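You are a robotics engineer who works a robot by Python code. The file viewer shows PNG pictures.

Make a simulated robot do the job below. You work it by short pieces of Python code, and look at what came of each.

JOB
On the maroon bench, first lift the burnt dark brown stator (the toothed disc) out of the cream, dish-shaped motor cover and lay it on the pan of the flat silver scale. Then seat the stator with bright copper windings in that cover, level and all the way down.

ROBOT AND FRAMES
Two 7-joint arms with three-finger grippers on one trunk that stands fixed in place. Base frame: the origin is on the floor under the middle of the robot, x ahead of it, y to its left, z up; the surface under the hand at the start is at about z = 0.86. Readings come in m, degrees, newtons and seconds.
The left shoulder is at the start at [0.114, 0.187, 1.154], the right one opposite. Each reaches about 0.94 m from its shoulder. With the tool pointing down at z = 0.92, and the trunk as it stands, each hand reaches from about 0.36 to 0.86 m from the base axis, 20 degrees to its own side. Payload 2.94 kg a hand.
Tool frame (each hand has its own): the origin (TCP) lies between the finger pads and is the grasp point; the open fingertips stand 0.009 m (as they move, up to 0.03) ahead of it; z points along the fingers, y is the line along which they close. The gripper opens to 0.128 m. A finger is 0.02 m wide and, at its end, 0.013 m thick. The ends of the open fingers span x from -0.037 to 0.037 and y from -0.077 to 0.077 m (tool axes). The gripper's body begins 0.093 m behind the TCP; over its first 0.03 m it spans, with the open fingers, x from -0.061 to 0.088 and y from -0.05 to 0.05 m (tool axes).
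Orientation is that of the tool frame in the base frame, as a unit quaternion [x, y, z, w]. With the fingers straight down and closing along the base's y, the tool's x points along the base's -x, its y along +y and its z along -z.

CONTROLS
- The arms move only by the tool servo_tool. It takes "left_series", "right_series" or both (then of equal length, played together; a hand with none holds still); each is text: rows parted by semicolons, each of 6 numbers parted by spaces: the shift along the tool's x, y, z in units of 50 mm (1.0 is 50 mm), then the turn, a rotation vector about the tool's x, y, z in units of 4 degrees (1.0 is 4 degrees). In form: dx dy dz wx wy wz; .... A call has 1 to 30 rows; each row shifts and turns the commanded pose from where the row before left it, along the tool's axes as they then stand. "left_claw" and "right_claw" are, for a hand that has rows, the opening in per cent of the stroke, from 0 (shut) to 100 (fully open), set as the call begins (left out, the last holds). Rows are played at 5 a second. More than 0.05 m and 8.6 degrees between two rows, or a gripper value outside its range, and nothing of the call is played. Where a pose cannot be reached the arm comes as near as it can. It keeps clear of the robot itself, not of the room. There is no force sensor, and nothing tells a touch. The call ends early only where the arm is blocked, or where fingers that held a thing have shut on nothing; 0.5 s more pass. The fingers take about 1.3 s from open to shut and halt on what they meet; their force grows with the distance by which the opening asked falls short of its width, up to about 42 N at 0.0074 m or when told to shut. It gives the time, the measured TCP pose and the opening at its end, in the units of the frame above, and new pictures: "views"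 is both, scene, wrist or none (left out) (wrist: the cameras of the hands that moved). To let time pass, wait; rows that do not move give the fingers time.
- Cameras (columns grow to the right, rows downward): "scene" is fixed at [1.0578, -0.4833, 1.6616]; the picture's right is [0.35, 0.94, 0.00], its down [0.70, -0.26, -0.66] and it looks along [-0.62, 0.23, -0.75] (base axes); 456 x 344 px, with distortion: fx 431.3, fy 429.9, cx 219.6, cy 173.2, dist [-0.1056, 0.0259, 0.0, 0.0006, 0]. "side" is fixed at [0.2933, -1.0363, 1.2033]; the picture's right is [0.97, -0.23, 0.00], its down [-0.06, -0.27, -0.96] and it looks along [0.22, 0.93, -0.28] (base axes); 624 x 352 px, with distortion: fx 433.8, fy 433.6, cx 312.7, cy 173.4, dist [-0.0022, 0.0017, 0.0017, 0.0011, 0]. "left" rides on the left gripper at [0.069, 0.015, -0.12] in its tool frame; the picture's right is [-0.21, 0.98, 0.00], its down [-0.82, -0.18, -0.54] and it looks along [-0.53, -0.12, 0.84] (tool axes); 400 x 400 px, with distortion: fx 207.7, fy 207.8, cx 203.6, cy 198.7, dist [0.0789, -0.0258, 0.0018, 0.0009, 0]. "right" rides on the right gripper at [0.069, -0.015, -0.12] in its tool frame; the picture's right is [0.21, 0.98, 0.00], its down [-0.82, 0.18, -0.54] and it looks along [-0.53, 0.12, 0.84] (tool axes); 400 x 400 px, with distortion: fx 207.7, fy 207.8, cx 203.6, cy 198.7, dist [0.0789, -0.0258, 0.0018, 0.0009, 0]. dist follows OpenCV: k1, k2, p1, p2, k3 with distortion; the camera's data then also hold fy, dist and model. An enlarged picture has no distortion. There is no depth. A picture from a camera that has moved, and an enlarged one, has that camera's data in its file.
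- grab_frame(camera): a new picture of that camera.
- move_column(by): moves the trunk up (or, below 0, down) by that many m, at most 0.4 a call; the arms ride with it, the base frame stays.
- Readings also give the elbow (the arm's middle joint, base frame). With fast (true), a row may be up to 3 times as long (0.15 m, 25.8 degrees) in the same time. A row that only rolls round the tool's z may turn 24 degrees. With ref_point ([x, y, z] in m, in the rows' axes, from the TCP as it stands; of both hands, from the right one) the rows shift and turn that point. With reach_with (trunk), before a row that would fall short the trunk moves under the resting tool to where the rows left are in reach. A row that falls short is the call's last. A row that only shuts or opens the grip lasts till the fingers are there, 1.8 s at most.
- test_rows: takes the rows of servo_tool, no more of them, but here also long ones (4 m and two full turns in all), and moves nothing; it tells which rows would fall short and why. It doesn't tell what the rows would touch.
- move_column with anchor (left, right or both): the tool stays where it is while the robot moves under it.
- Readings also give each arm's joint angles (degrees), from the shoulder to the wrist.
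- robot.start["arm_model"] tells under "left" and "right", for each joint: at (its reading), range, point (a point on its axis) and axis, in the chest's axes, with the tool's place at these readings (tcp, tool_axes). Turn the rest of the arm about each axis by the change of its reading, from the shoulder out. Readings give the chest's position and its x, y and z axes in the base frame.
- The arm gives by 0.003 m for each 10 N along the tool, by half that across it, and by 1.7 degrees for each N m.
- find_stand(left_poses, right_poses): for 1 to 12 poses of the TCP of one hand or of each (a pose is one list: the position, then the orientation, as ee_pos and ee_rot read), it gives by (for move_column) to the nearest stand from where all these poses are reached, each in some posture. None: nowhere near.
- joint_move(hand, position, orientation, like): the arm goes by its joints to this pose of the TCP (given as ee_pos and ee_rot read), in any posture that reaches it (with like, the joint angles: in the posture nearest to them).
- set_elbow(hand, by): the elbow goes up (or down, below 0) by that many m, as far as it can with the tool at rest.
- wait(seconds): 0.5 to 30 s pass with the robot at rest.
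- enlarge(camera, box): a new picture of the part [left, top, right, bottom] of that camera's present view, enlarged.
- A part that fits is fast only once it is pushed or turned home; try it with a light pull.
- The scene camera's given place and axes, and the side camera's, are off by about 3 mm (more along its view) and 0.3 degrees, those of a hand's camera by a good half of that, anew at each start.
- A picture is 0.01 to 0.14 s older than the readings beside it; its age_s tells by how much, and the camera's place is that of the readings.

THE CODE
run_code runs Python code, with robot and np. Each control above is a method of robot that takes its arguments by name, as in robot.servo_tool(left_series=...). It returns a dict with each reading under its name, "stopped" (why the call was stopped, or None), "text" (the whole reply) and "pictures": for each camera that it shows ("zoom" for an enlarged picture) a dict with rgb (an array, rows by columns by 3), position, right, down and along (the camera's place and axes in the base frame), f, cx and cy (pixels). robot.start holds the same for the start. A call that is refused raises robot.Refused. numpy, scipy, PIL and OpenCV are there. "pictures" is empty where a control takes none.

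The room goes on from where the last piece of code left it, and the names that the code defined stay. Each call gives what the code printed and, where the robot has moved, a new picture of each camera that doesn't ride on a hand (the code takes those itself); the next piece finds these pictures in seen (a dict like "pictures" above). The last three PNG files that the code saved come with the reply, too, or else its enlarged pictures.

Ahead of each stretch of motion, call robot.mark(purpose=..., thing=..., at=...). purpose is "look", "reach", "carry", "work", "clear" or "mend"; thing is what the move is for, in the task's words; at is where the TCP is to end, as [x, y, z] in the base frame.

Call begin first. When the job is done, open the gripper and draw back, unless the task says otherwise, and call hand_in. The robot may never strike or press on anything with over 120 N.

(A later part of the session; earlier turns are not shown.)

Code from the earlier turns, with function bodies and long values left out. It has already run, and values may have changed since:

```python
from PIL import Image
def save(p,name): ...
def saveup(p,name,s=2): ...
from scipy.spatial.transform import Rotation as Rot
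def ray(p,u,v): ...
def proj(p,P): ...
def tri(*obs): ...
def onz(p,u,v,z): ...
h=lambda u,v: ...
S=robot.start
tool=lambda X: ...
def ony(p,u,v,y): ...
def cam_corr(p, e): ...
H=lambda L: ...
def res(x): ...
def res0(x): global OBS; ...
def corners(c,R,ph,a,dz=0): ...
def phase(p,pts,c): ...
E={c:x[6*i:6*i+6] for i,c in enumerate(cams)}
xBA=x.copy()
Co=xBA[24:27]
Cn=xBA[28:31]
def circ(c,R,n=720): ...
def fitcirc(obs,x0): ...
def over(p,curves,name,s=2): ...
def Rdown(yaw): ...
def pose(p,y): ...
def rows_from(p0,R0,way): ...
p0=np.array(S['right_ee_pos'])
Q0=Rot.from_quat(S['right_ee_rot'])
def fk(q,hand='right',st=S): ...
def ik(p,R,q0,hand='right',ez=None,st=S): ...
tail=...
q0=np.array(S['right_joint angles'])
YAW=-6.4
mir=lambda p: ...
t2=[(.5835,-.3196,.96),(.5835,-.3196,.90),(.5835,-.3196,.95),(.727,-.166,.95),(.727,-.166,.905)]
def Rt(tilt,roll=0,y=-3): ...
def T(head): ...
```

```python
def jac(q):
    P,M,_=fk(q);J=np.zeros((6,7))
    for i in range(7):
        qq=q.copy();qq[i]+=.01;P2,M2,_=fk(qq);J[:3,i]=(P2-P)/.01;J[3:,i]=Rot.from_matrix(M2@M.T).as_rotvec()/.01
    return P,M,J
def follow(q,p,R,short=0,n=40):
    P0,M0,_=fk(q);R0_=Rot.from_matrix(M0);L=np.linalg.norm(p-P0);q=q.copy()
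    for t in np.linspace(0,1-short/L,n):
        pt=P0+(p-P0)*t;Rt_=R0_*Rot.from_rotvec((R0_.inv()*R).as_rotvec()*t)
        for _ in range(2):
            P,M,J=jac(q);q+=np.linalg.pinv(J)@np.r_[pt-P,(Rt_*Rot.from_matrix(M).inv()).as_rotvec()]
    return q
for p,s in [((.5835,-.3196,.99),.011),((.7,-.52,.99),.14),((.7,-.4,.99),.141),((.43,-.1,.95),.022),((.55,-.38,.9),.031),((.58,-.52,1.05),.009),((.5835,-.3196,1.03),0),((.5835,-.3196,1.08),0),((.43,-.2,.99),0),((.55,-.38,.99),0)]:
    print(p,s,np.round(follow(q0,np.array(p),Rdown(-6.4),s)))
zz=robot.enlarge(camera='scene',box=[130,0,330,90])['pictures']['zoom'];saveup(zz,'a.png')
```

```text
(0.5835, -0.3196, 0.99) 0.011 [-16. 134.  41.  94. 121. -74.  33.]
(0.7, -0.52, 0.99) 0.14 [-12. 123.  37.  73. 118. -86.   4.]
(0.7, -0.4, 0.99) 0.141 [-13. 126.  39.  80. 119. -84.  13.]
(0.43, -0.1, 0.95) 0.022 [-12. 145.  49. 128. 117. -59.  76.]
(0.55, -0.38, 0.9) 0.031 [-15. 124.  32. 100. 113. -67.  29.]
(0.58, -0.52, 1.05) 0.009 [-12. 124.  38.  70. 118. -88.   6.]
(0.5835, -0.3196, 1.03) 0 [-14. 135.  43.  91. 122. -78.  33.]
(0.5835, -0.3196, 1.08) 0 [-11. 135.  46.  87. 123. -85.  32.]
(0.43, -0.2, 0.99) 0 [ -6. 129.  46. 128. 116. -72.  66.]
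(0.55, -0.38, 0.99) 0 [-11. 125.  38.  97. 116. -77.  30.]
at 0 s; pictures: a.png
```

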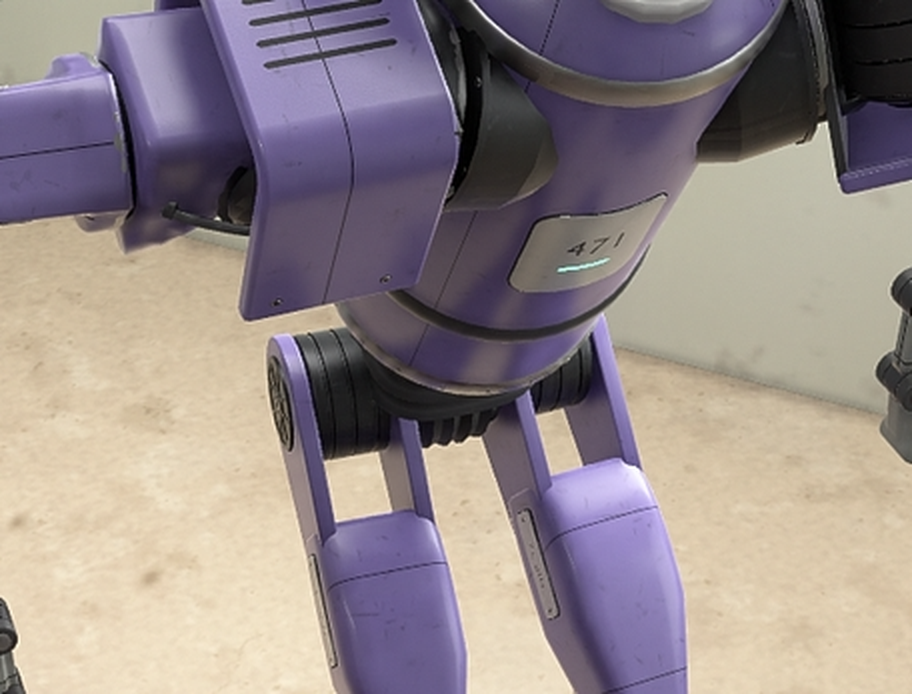

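```python
q1,e,el=ik(np.array((.5834,-.3207,1.0)),Rdown(YAW),np.array([88,85,-44,101,93,-98,45.]),ez=1.15)
robot.mark(purpose='reach',thing='burnt dark brown stator',at=[0.5834,-0.3207,0.899])
st=None
for t in (.8,.65,.5,.35):
    q=q0+(q1-q0)*t;P,M,_=fk(q)
    try:
        st=robot.joint_move(hand='right',position=[float(v) for v in P],orientation=[float(v) for v in Rot.from_matrix(M).as_quat()],like=[float(v) for v in q])
        print(t,q,st['text']);break
    except robot.Refused as ex: print(t,np.round(q),ex)
```

```text
0.8 [  71.   86.  -19.   99.   94. -107.   39.] it found no way there; nothing moved
0.65 [  58.56519   88.13877   -4.92691   98.81878   95.14866 -108.48305
   33.95263] time_s: 2.6
left_ee_pos: [0.5435, -0.0116, 1.2045]
left_ee_rot: [-0.001, 1.0, 0.001, 0.0]
left_gripper_width: 0.1282
left_joint angles: [136.9, 48.6, -59.3, 86.6, 109.7, -114.7, 76.0]
left_elbow: [0.4424, 0.2766, 1.293]
right_ee_pos: [0.5344, -0.4056, 0.9979]
right_ee_rot: [0.059, 0.997, 0.04, -0.012]
right_gripper_width: 0.1282
right_joint angles: [58.9, 89.6, -8.0, 98.8, 96.1, -106.0, 33.9]
right_elbow: [0.2373, -0.5353, 1.1359]
trunk travel left (down, up): [-0.348, 0.199]
chest position: [0.0645, 0.0002, 1.1472]
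chest axes: [[0.85, 0.0, -0.5268], [0.0, 1.0, 0.0], [0.5268, 0.0001, 0.85]]
at 3 s; pictures: scene, side
```

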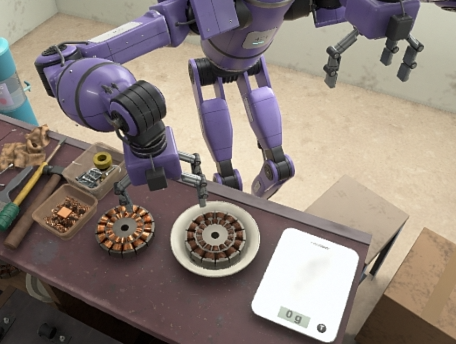

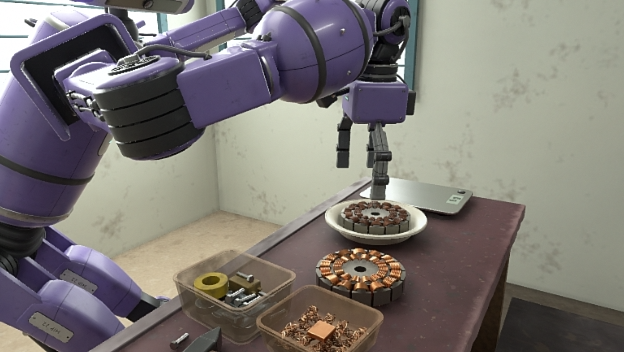

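```python
stA1=st
def cur(st): return np.array(st['right_ee_pos']),Rot.from_quat(st['right_ee_rot'])
p0,Q0=cur(st)
print(robot.test_rows(right_series=rows_from(p0,Q0,[(p,Rdown(-6.4)) for p in tail]))['text'])
A1=robot.grab_frame(camera='right')['pictures']['right']
def boxof(p,P,m=6):
    u=proj(p,P);lo=u.min(0)-m;hi=u.max(0)+m;Hh,W=p['rgb'].shape[:2]
    return [int(max(0,lo[0])),int(max(0,lo[1])),int(min(W,hi[0])),int(min(Hh,hi[1]))]
A1z=robot.enlarge(camera='right',box=boxof(A1,circ(Co,.066,60)))['pictures']['zoom']
saveup(A1,'a.png');over(cam_corr(A1z,E['right']),[corners(Co,xBA[32],xBA[27],xBA[34])],'b.png',2)
zz=robot.enlarge(camera='side',box=[0,0,240,150])['pictures']['zoom'];saveup(zz,'c.png')
```

```text
right hand would fall short: row 4, 5, 6, 7, 8, 12 (row 4: the arm would meet the robot's body; short by 0.111 m and 0.0 degrees; another posture of the arm reaches the last pose; with reach_with the robot looks for a place from which the rows are in reach)
at 3 s; pictures: scene, side, a.png, b.png, c.png
```

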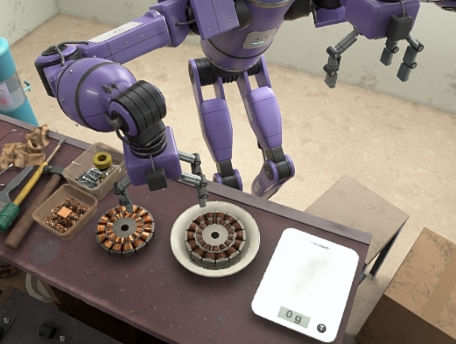

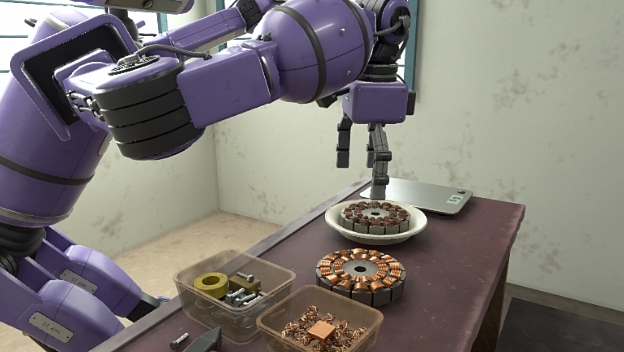

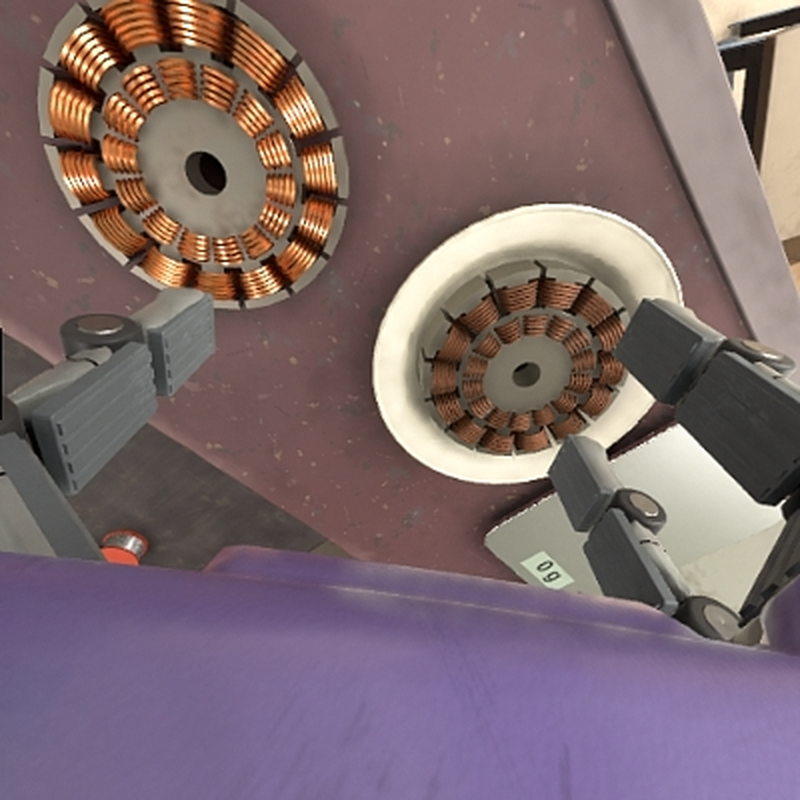

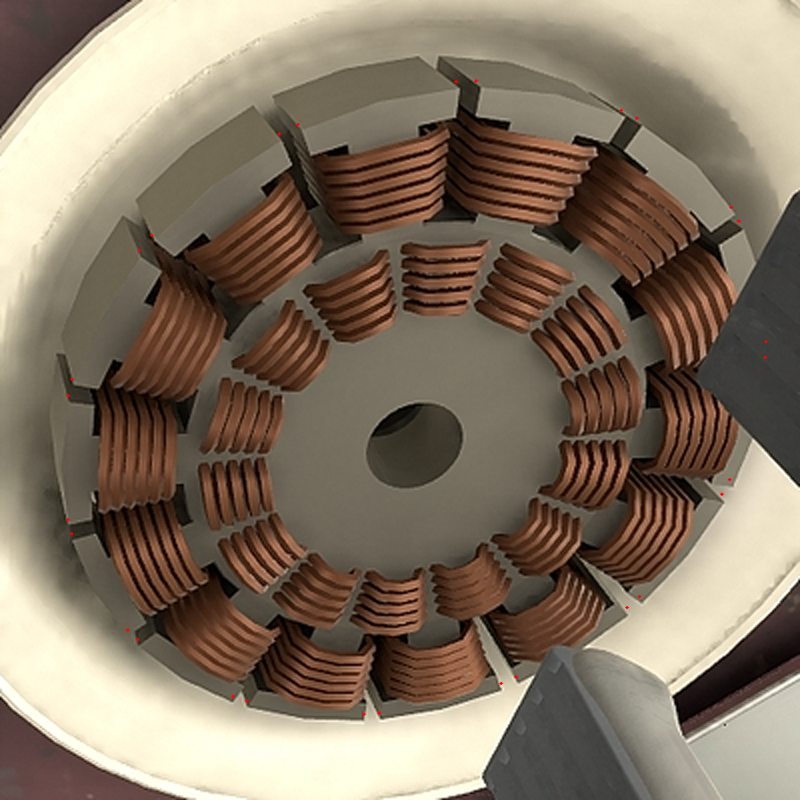

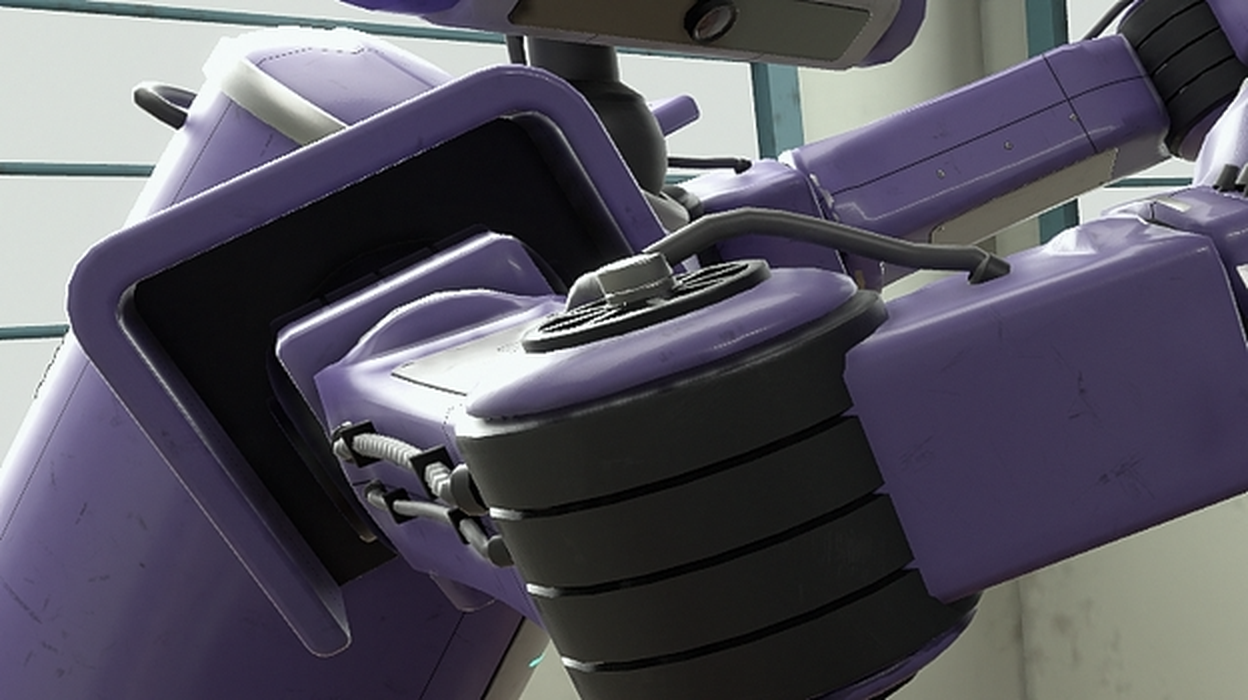

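```python
way=[(p,Rdown(-6.4)) for p in tail[:6]]
print(robot.test_rows(right_series=rows_from(p0,Q0,way))['text'])
try: print(robot.test_rows(right_series=rows_from(p0,Q0,way),reach_with='trunk')['text'])
except Exception as ex: print(ex)
for p in [(.60,-.30,.95),(.62,-.28,.95),(.66,-.24,.95),(.69,-.2,.95),(.727,-.166,.95),(.727,-.166,.905),(.72,-.16,.905)]:
    print(p,robot.find_stand(right_poses=[pose(p,YAW)])['text'],'|',robot.test_rows(right_series=rows_from(p0,Q0,[(p,Rdown(YAW))]))['text'][28:])
pl=np.array(st['left_ee_pos']);Ql=Rot.from_quat(st['left_ee_rot'])
print(robot.test_rows(left_series=rows_from(pl,Ql,[((.7,.25,1.0),Rt(-70,0,0)),((.45,.28,.8),Rt(-70,0,0)),((.2,.35,.5),Rt(-20,0,0))]))['text'])
zz=robot.enlarge(camera='side',box=[50,0,200,60])['pictures']['zoom'];saveup(zz,'c.png')
saveup(S['pictures']['side'],'b.png')
```

```text
right hand would fall short: row 4, 5, 6 (row 4: the arm would meet the robot's body; short by 0.111 m and 0.0 degrees; another posture of the arm reaches the last pose; with reach_with the robot looks for a place from which the rows are in reach)
right hand would fall short: row 4, 5, 6 (row 4: the arm would meet the robot's body; short by 0.111 m and 0.0 degrees; another posture of the arm reaches the last pose; with reach_with the robot looks for a place from which the rows are in reach)
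(0.6, -0.3, 0.95) by: -0.1 |  row 1 (row 1: the arm would meet the robot's body; short by 0.047 m and 2.0 degrees; the last pose is in reach with the trunk moved by -0.05 m; with reach_with the robot looks for a place from which the rows are in reach)
(0.62, -0.28, 0.95) by: 0.0 |  row 1 (row 1: the arm would meet the robot's body; short by 0.08 m and 2.0 degrees; another posture of the arm reaches the last pose; with reach_with the robot looks for a place from which the rows are in reach)
(0.66, -0.24, 0.95) by: 0.0 |  row 1 (row 1: the arm would meet the robot's body; short by 0.159 m and 4.0 degrees; another posture of the arm reaches the last pose; with reach_with the robot looks for a place from which the rows are in reach)
(0.69, -0.2, 0.95) by: 0.1 |  row 1 (row 1: the arm would meet the robot's body; short by 0.205 m and 4.0 degrees; the last pose is in reach with the trunk moved by 0.05 m; with reach_with the robot looks for a place from which the rows are in reach)
(0.727, -0.166, 0.95) by: 0.1 |  row 1 (row 1: the arm would meet the robot's body; short by 0.264 m and 4.0 degrees; the last pose is in reach with the trunk moved by 0.05 m; with reach_with the robot looks for a place from which the rows are in reach)
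(0.727, -0.166, 0.905) by: 0.0 |  row 1 (row 1: the arm would meet the robot's body; short by 0.262 m and 3.0 degrees; another posture of the arm reaches the last pose; with reach_with the robot looks for a place from which the rows are in reach)
(0.72, -0.16, 0.905) by: 0.0 |  row 1 (row 1: the arm would meet the robot's body; short by 0.261 m and 3.0 degrees; another posture of the arm reaches the last pose; with reach_with the robot looks for a place from which the rows are in reach)
every row is in reach
at 3 s; pictures: scene, side, c.png, b.png
```

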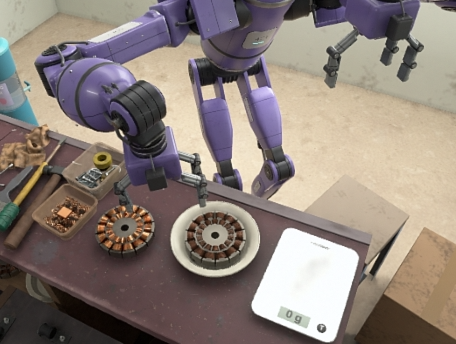

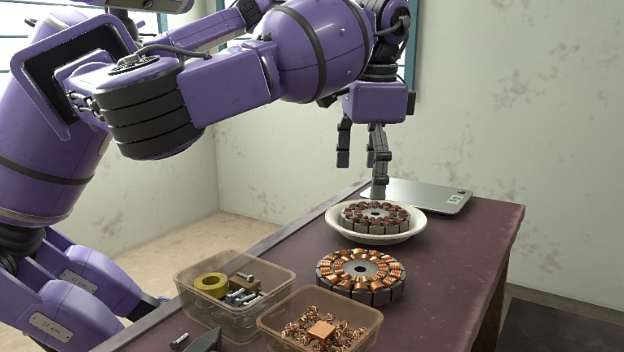

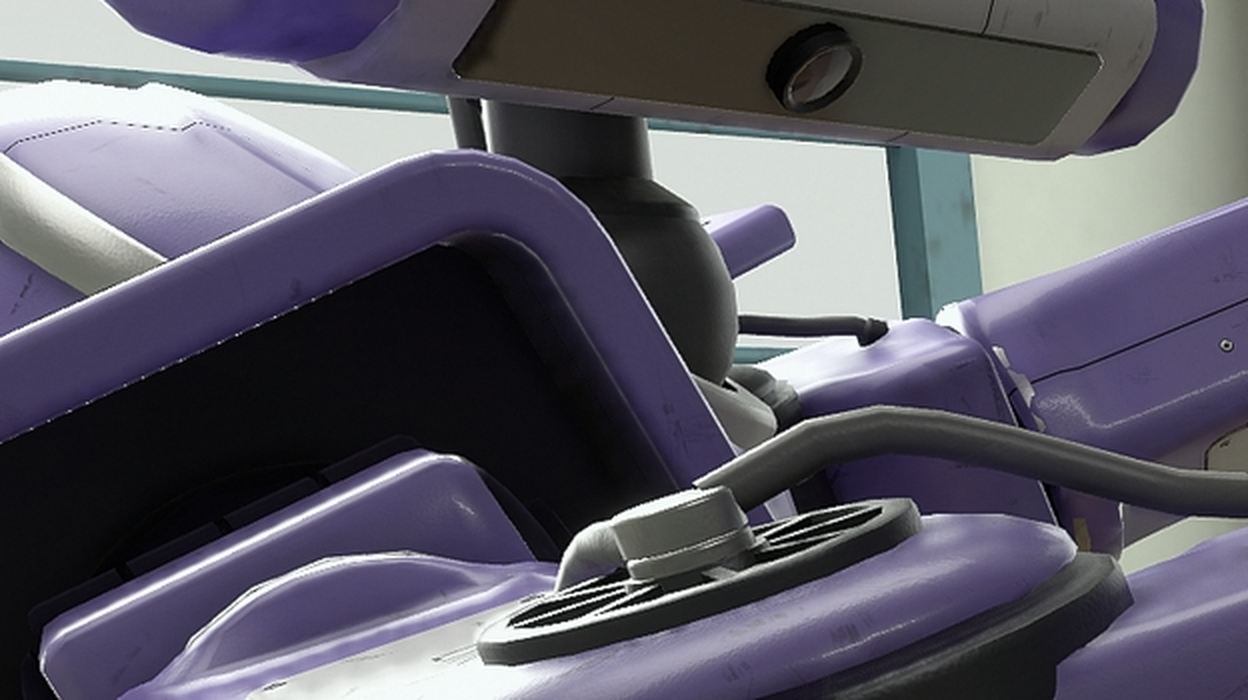

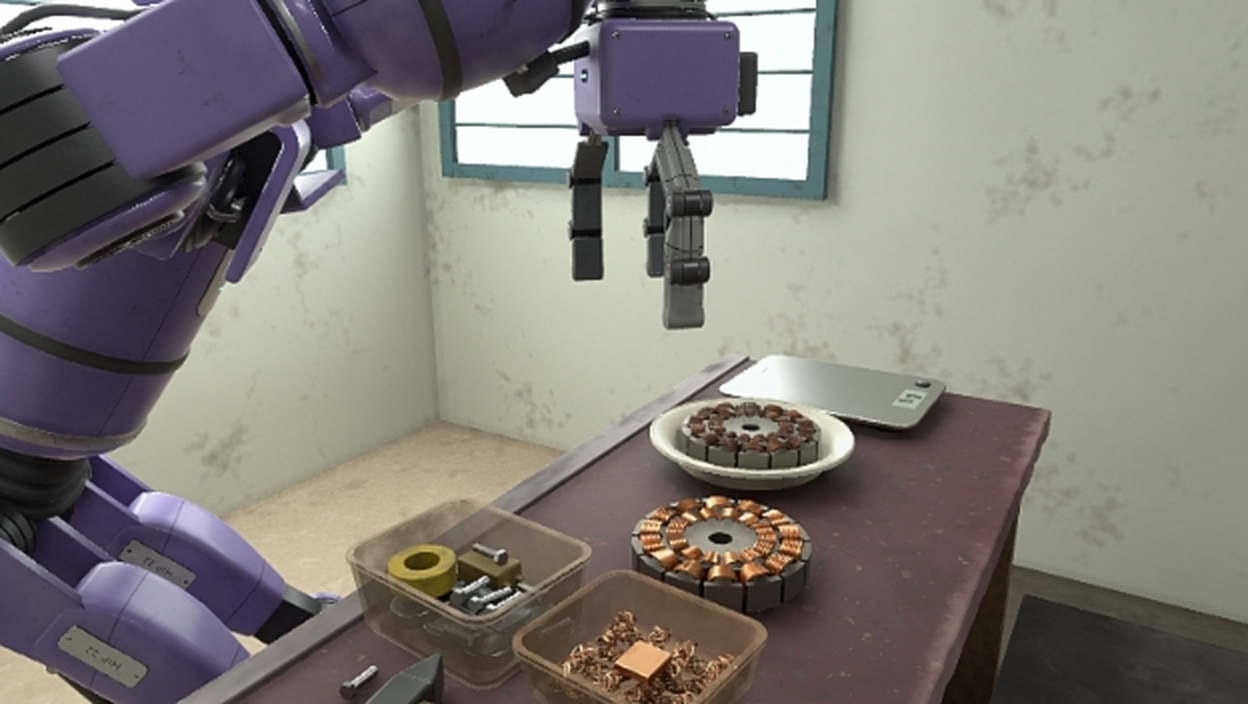

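```python
for way in ([((.6,-.25,1.0),Rt(-85)),((.8,-.2,1.0),Rt(-85)),((.95,-.2,1.1),Rt(-85)),((.727,-.166,.95),Rdown(YAW))],
            [((.6,-.6,1.0),Rt(-30)),((.62,-.62,1.1),Rt(-10)),((.7,-.45,1.0),Rt(0)),((.727,-.166,.95),Rdown(YAW))],
            [((.6,-.6,.95),Rt(0)),((.7,-.45,.95),Rt(0)),((.727,-.166,.95),Rdown(YAW))],
            [((.45,-.2,1.0),Rt(0)),((.55,-.18,.97),Rt(0)),((.727,-.166,.95),Rdown(YAW))]):
    print(robot.test_rows(right_series=rows_from(p0,Q0,way))['text'][:140])
qn=np.array(st['right_joint angles'])
S0=S
def fk(q,hand='right',s=None,_f=fk): return _f(q,hand,st)
for p,s in [((.6,-.3,.95),.047),((.727,-.166,.905),.262),((.5835,-.3196,.94),0)]:
    print(np.round(follow(qn,np.array(p),Rdown(-6.4),s)))
```

```text
right hand would fall short: row 3, 4 (row 3: the arm would meet the robot's body; short by 0.111 m and 0.0 degrees; the last pose is in rea
right hand would fall short: row 2, 3, 4 (row 2: the arm would meet the robot's body; short by 0.034 m and 6.0 degrees; the last pose is in 
right hand would fall short: row 2, 3 (row 2: the arm would meet the robot's body; short by 0.18 m and 0.0 degrees; the last pose is in reac
right hand would fall short: row 1, 2, 3 (row 1: the arm would meet the robot's body; short by 0.066 m and 2.0 degrees; the last pose is in 
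[  72.   78.  -20.  100.   86. -109.   42.]
[  70.   81.  -17.   98.   89. -109.   39.]
[  73.   75.  -23.  101.   82. -108.   44.]
at 3 s; pictures: scene, side
```

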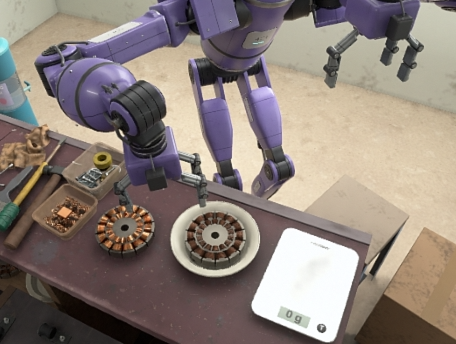

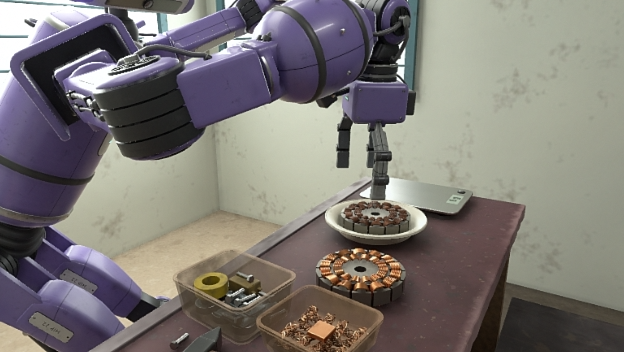

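```python
A1n=robot.enlarge(camera='right',box=boxof(A1,circ(Cn,.066,60)))['pictures']['zoom']
head0=robot.enlarge(camera='side',box=[50,0,200,60])['pictures']['zoom']
from scipy.spatial.transform import Slerp
def line(p0,R0,p1,R1,n,ease=True):
    t=np.arange(1,n+1)/n
    if ease: t=.5*t+.5*(3*t**2-2*t**3)
    sl=Slerp([0,1],Rot.concatenate([R0,R1]))
    return [(np.array(p0)+(np.array(p1)-p0)*a,sl(min(a,1))) for a in t]
tgt=np.array([.5834,-.3207,.94])
rows=rows_from(p0,Q0,line(p0,Q0,tgt,Rdown(YAW),6))
r=robot.test_rows(right_series=rows)['text'];print(r)
if r.startswith('every'):
    robot.mark(purpose='reach',thing='burnt dark brown stator',at=[0.5834,-0.3207,0.899])
    st=robot.servo_tool(right_series=rows,right_claw=100,views='wrist');print(st['text'])
    stA2=st;A2=st['pictures']['right']
    head1=robot.enlarge(camera='side',box=[50,0,200,60])['pictures']['zoom']
    Image.fromarray(np.vstack([head0['rgb'],head1['rgb']])).save('b.png');saveup(A2,'a.png')
    p0,Q0=cur(st)
    print(robot.test_rows(right_series=rows_from(p0,Q0,[(p,Rdown(-6.4)) for p in tail]))['text'])
```

```text
every row is in reach
time_s: 4.2
left_ee_pos: [0.5441, -0.0115, 1.2047]
left_ee_rot: [-0.001, 1.0, 0.001, 0.0]
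left_gripper_width: 0.1282
left_joint angles: [137.0, 48.6, -59.3, 86.6, 109.7, -114.8, 76.0]
left_elbow: [0.4424, 0.2766, 1.293]
right_ee_pos: [0.5831, -0.3203, 0.9416]
right_ee_rot: [0.055, 0.998, 0.0, 0.0]
right_gripper_width: 0.1282
right_joint angles: [70.8, 71.6, -17.6, 100.8, 79.1, -111.8, 43.3]
right_elbow: [0.314, -0.4836, 1.0617]
right joints allow a turn about the tool's z of: [130.0, -10.0]
trunk travel left (down, up): [-0.354, 0.194]
chest position: [0.065, 0.0003, 1.1473]
chest axes: [[0.8495, -0.0001, -0.5275], [0.0, 1.0, -0.0001], [0.5275, 0.0001, 0.8495]]
right hand would fall short: row 3, 4, 5, 6, 7, 8 (row 3: the arm would meet the robot's body; short by 0.01 m and 0.0 degrees; another posture of the arm reaches the last pose; with reach_with the robot looks for a place from which the rows are in reach)
at 4 s; pictures: scene, side, b.png, a.png
```

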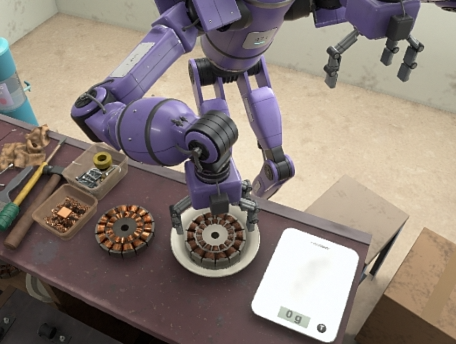

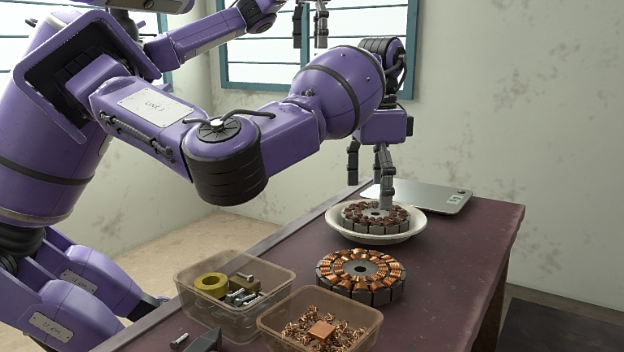

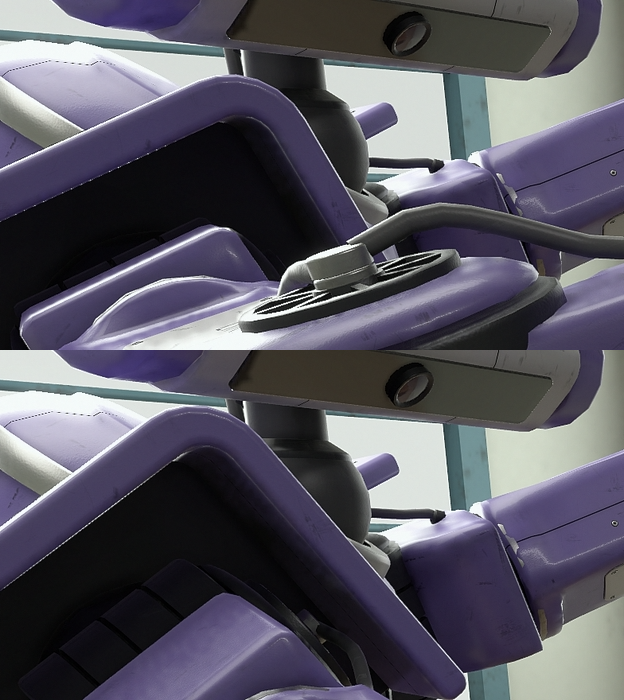

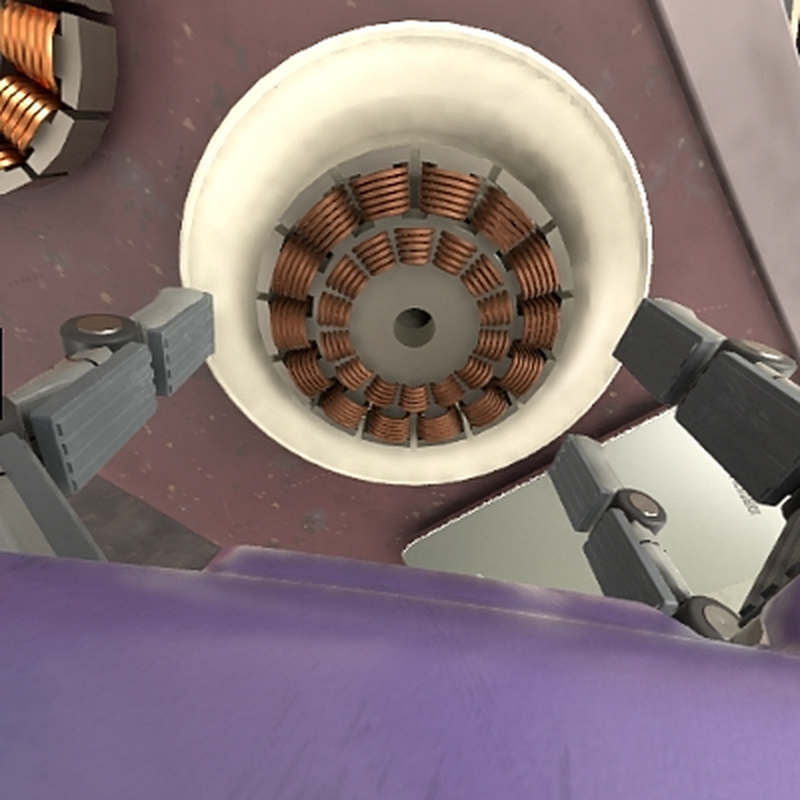

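```python
A2z=robot.enlarge(camera='right',box=boxof(A2,circ(Co,.066,60)))['pictures']['zoom']
robot.mark(purpose='reach',thing='burnt dark brown stator',at=[0.5834,-0.3207,0.899])
tgt=np.array([.5834,-.3207,.94])
for ez in (1.17,1.20,1.14,1.24,1.12):
    q1,e,el=ik(tgt,Rdown(YAW),np.array([88,85,-44,101,93,-98,45.]),ez=ez)
    try:
        st=robot.joint_move(hand='right',position=[float(v) for v in tgt],orientation=[float(v) for v in Rdown(YAW).as_quat()],like=[float(v) for v in q1])
        print(q1,st['text']);break
    except robot.Refused as ex: print(ez,np.round(q1),ex)
```

```text
1.17 [ 92.  87. -55. 102.  94. -91.  45.] it found no way there; nothing moved
1.2 [104.  90. -71. 102.  98. -86.  44.] it found no way there; nothing moved
1.14 [ 83.  84. -42. 101.  91. -96.  45.] it found no way there; nothing moved
1.24 [124.  91. -96. 102. 102. -78.  43.] it found no way there; nothing moved
1.12 [  79.   81.  -35.  101.   88. -100.   45.] it found no way there; nothing moved
at 4 s; pictures: scene, side, 169_zoom.png
```

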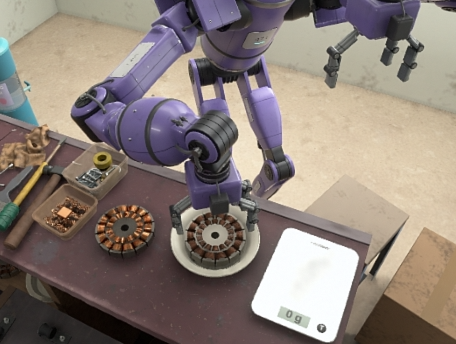

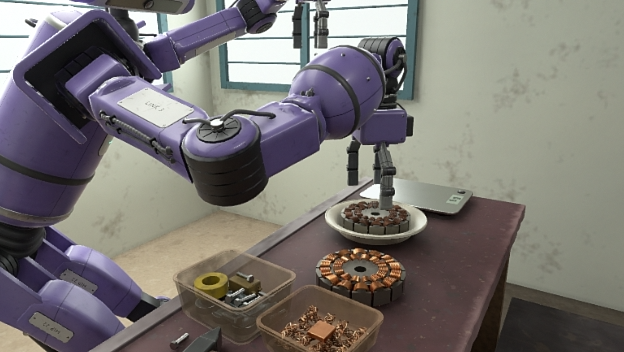

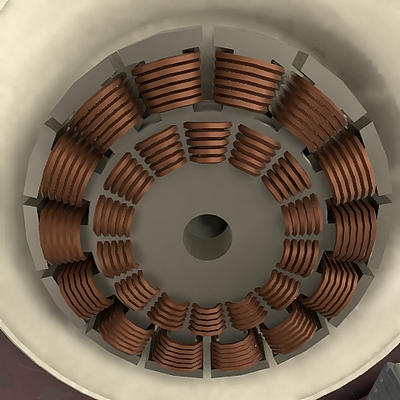

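```python
robot.mark(purpose='reach',thing='burnt dark brown stator',at=[0.5834,-0.3207,0.899])
st=robot.move_column(by=0.07,anchor='right');print(st['text'])
p0,Q0=cur(st)
print(robot.test_rows(right_series=rows_from(p0,Q0,[(p,Rdown(-6.4)) for p in tail]))['text'])
head2=robot.enlarge(camera='side',box=[30,0,180,60])['pictures']['zoom'];saveup(head2,'a.png')
```

```text
time_s: 6.0
left_ee_pos: [0.5443, -0.0118, 1.2747]
left_ee_rot: [-0.001, 1.0, 0.001, 0.0]
left_gripper_width: 0.1282
left_joint angles: [131.7, 46.6, -58.4, 83.6, 108.2, -115.2, 73.6]
left_elbow: [0.4305, 0.2699, 1.3585]
right_ee_pos: [0.5827, -0.3202, 0.9414]
right_ee_rot: [0.054, 0.999, 0.0, 0.001]
right_gripper_width: 0.1282
right_joint angles: [63.0, 67.4, -22.4, 97.8, 73.6, -104.7, 40.5]
right_elbow: [0.2943, -0.4782, 1.104]
trunk travel left (down, up): [-0.424, 0.124]
chest position: [0.0508, 0.0004, 1.2145]
chest axes: [[0.8908, 0.0, -0.4543], [0.0, 1.0, 0.0001], [0.4543, -0.0001, 0.8908]]
every row is in reach
at 6 s; pictures: scene, side, a.png
```

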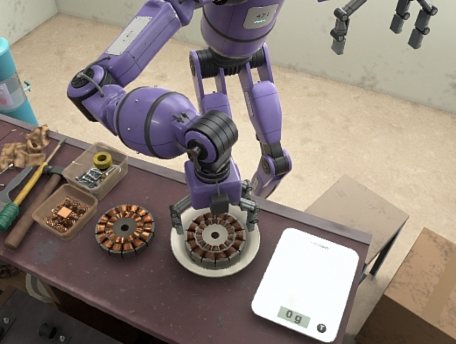

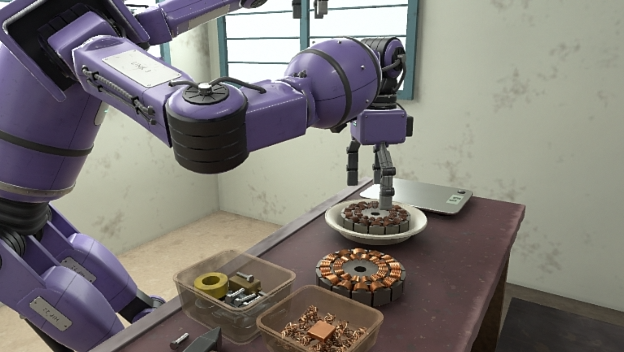

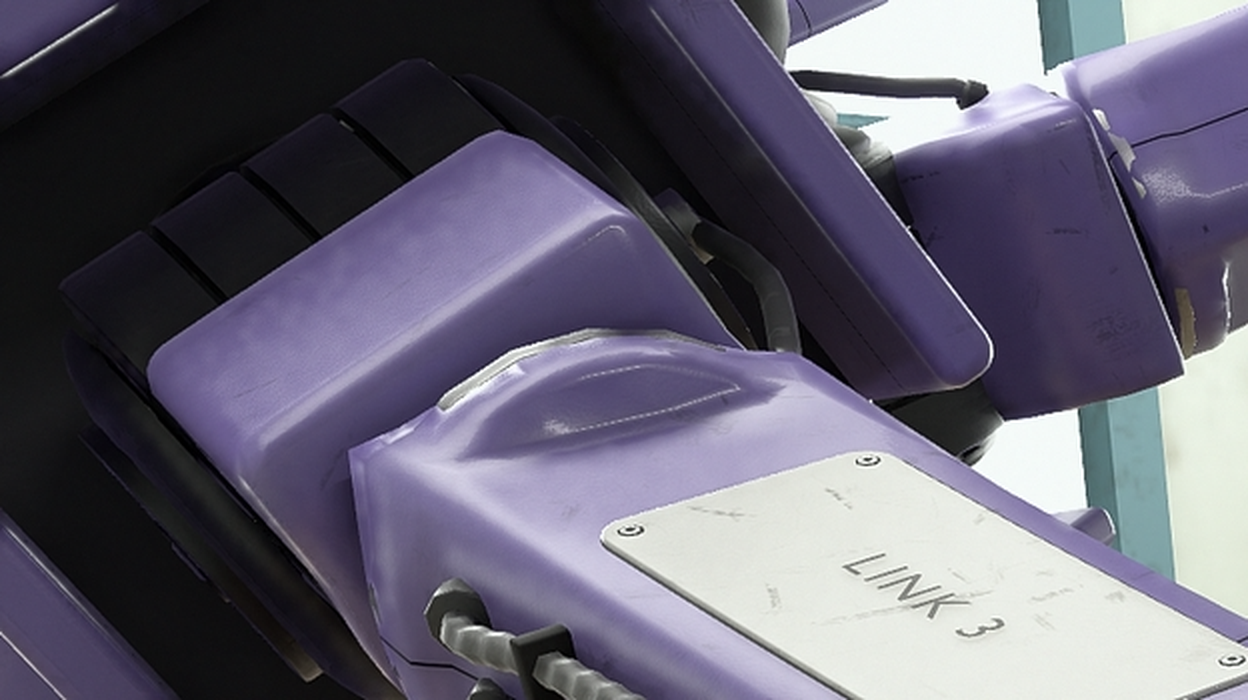

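```python
stA3=st
A3=robot.grab_frame(camera='right')['pictures']['right']
A3z=robot.enlarge(camera='right',box=boxof(A3,circ(Co,.066,60),3))['pictures']['zoom']
print({k:v for k,v in A3z.items() if k!='rgb'})
over(cam_corr(A3z,E['right']),[corners(Co,xBA[32],xBA[27],xBA[34]),circ(Co,.0085,20)],'a.png',3)
over(cam_corr(A1n,E['right']),[corners(Cn,xBA[32],xBA[31],xBA[34]),circ(Cn,.0085,20)],'b.png',3)
over(cam_corr(A1z,E['right']),[corners(Co,xBA[32],xBA[27],xBA[34]),circ(Co,.0085,20)],'c.png',3)
```

```text
{'position': array([ 0.5125, -0.3283,  1.0632]), 'right': array([-0.1057,  0.9944,  0.    ]), 'down': array([0.8359, 0.0888, 0.5416]), 'along': array([ 0.5386,  0.0573, -0.8406]), 'f': 504.1, 'cx': 198.0, 'cy': 320.6, 'age_s': 0.043}
at 6 s; pictures: a.png, b.png, c.png
```

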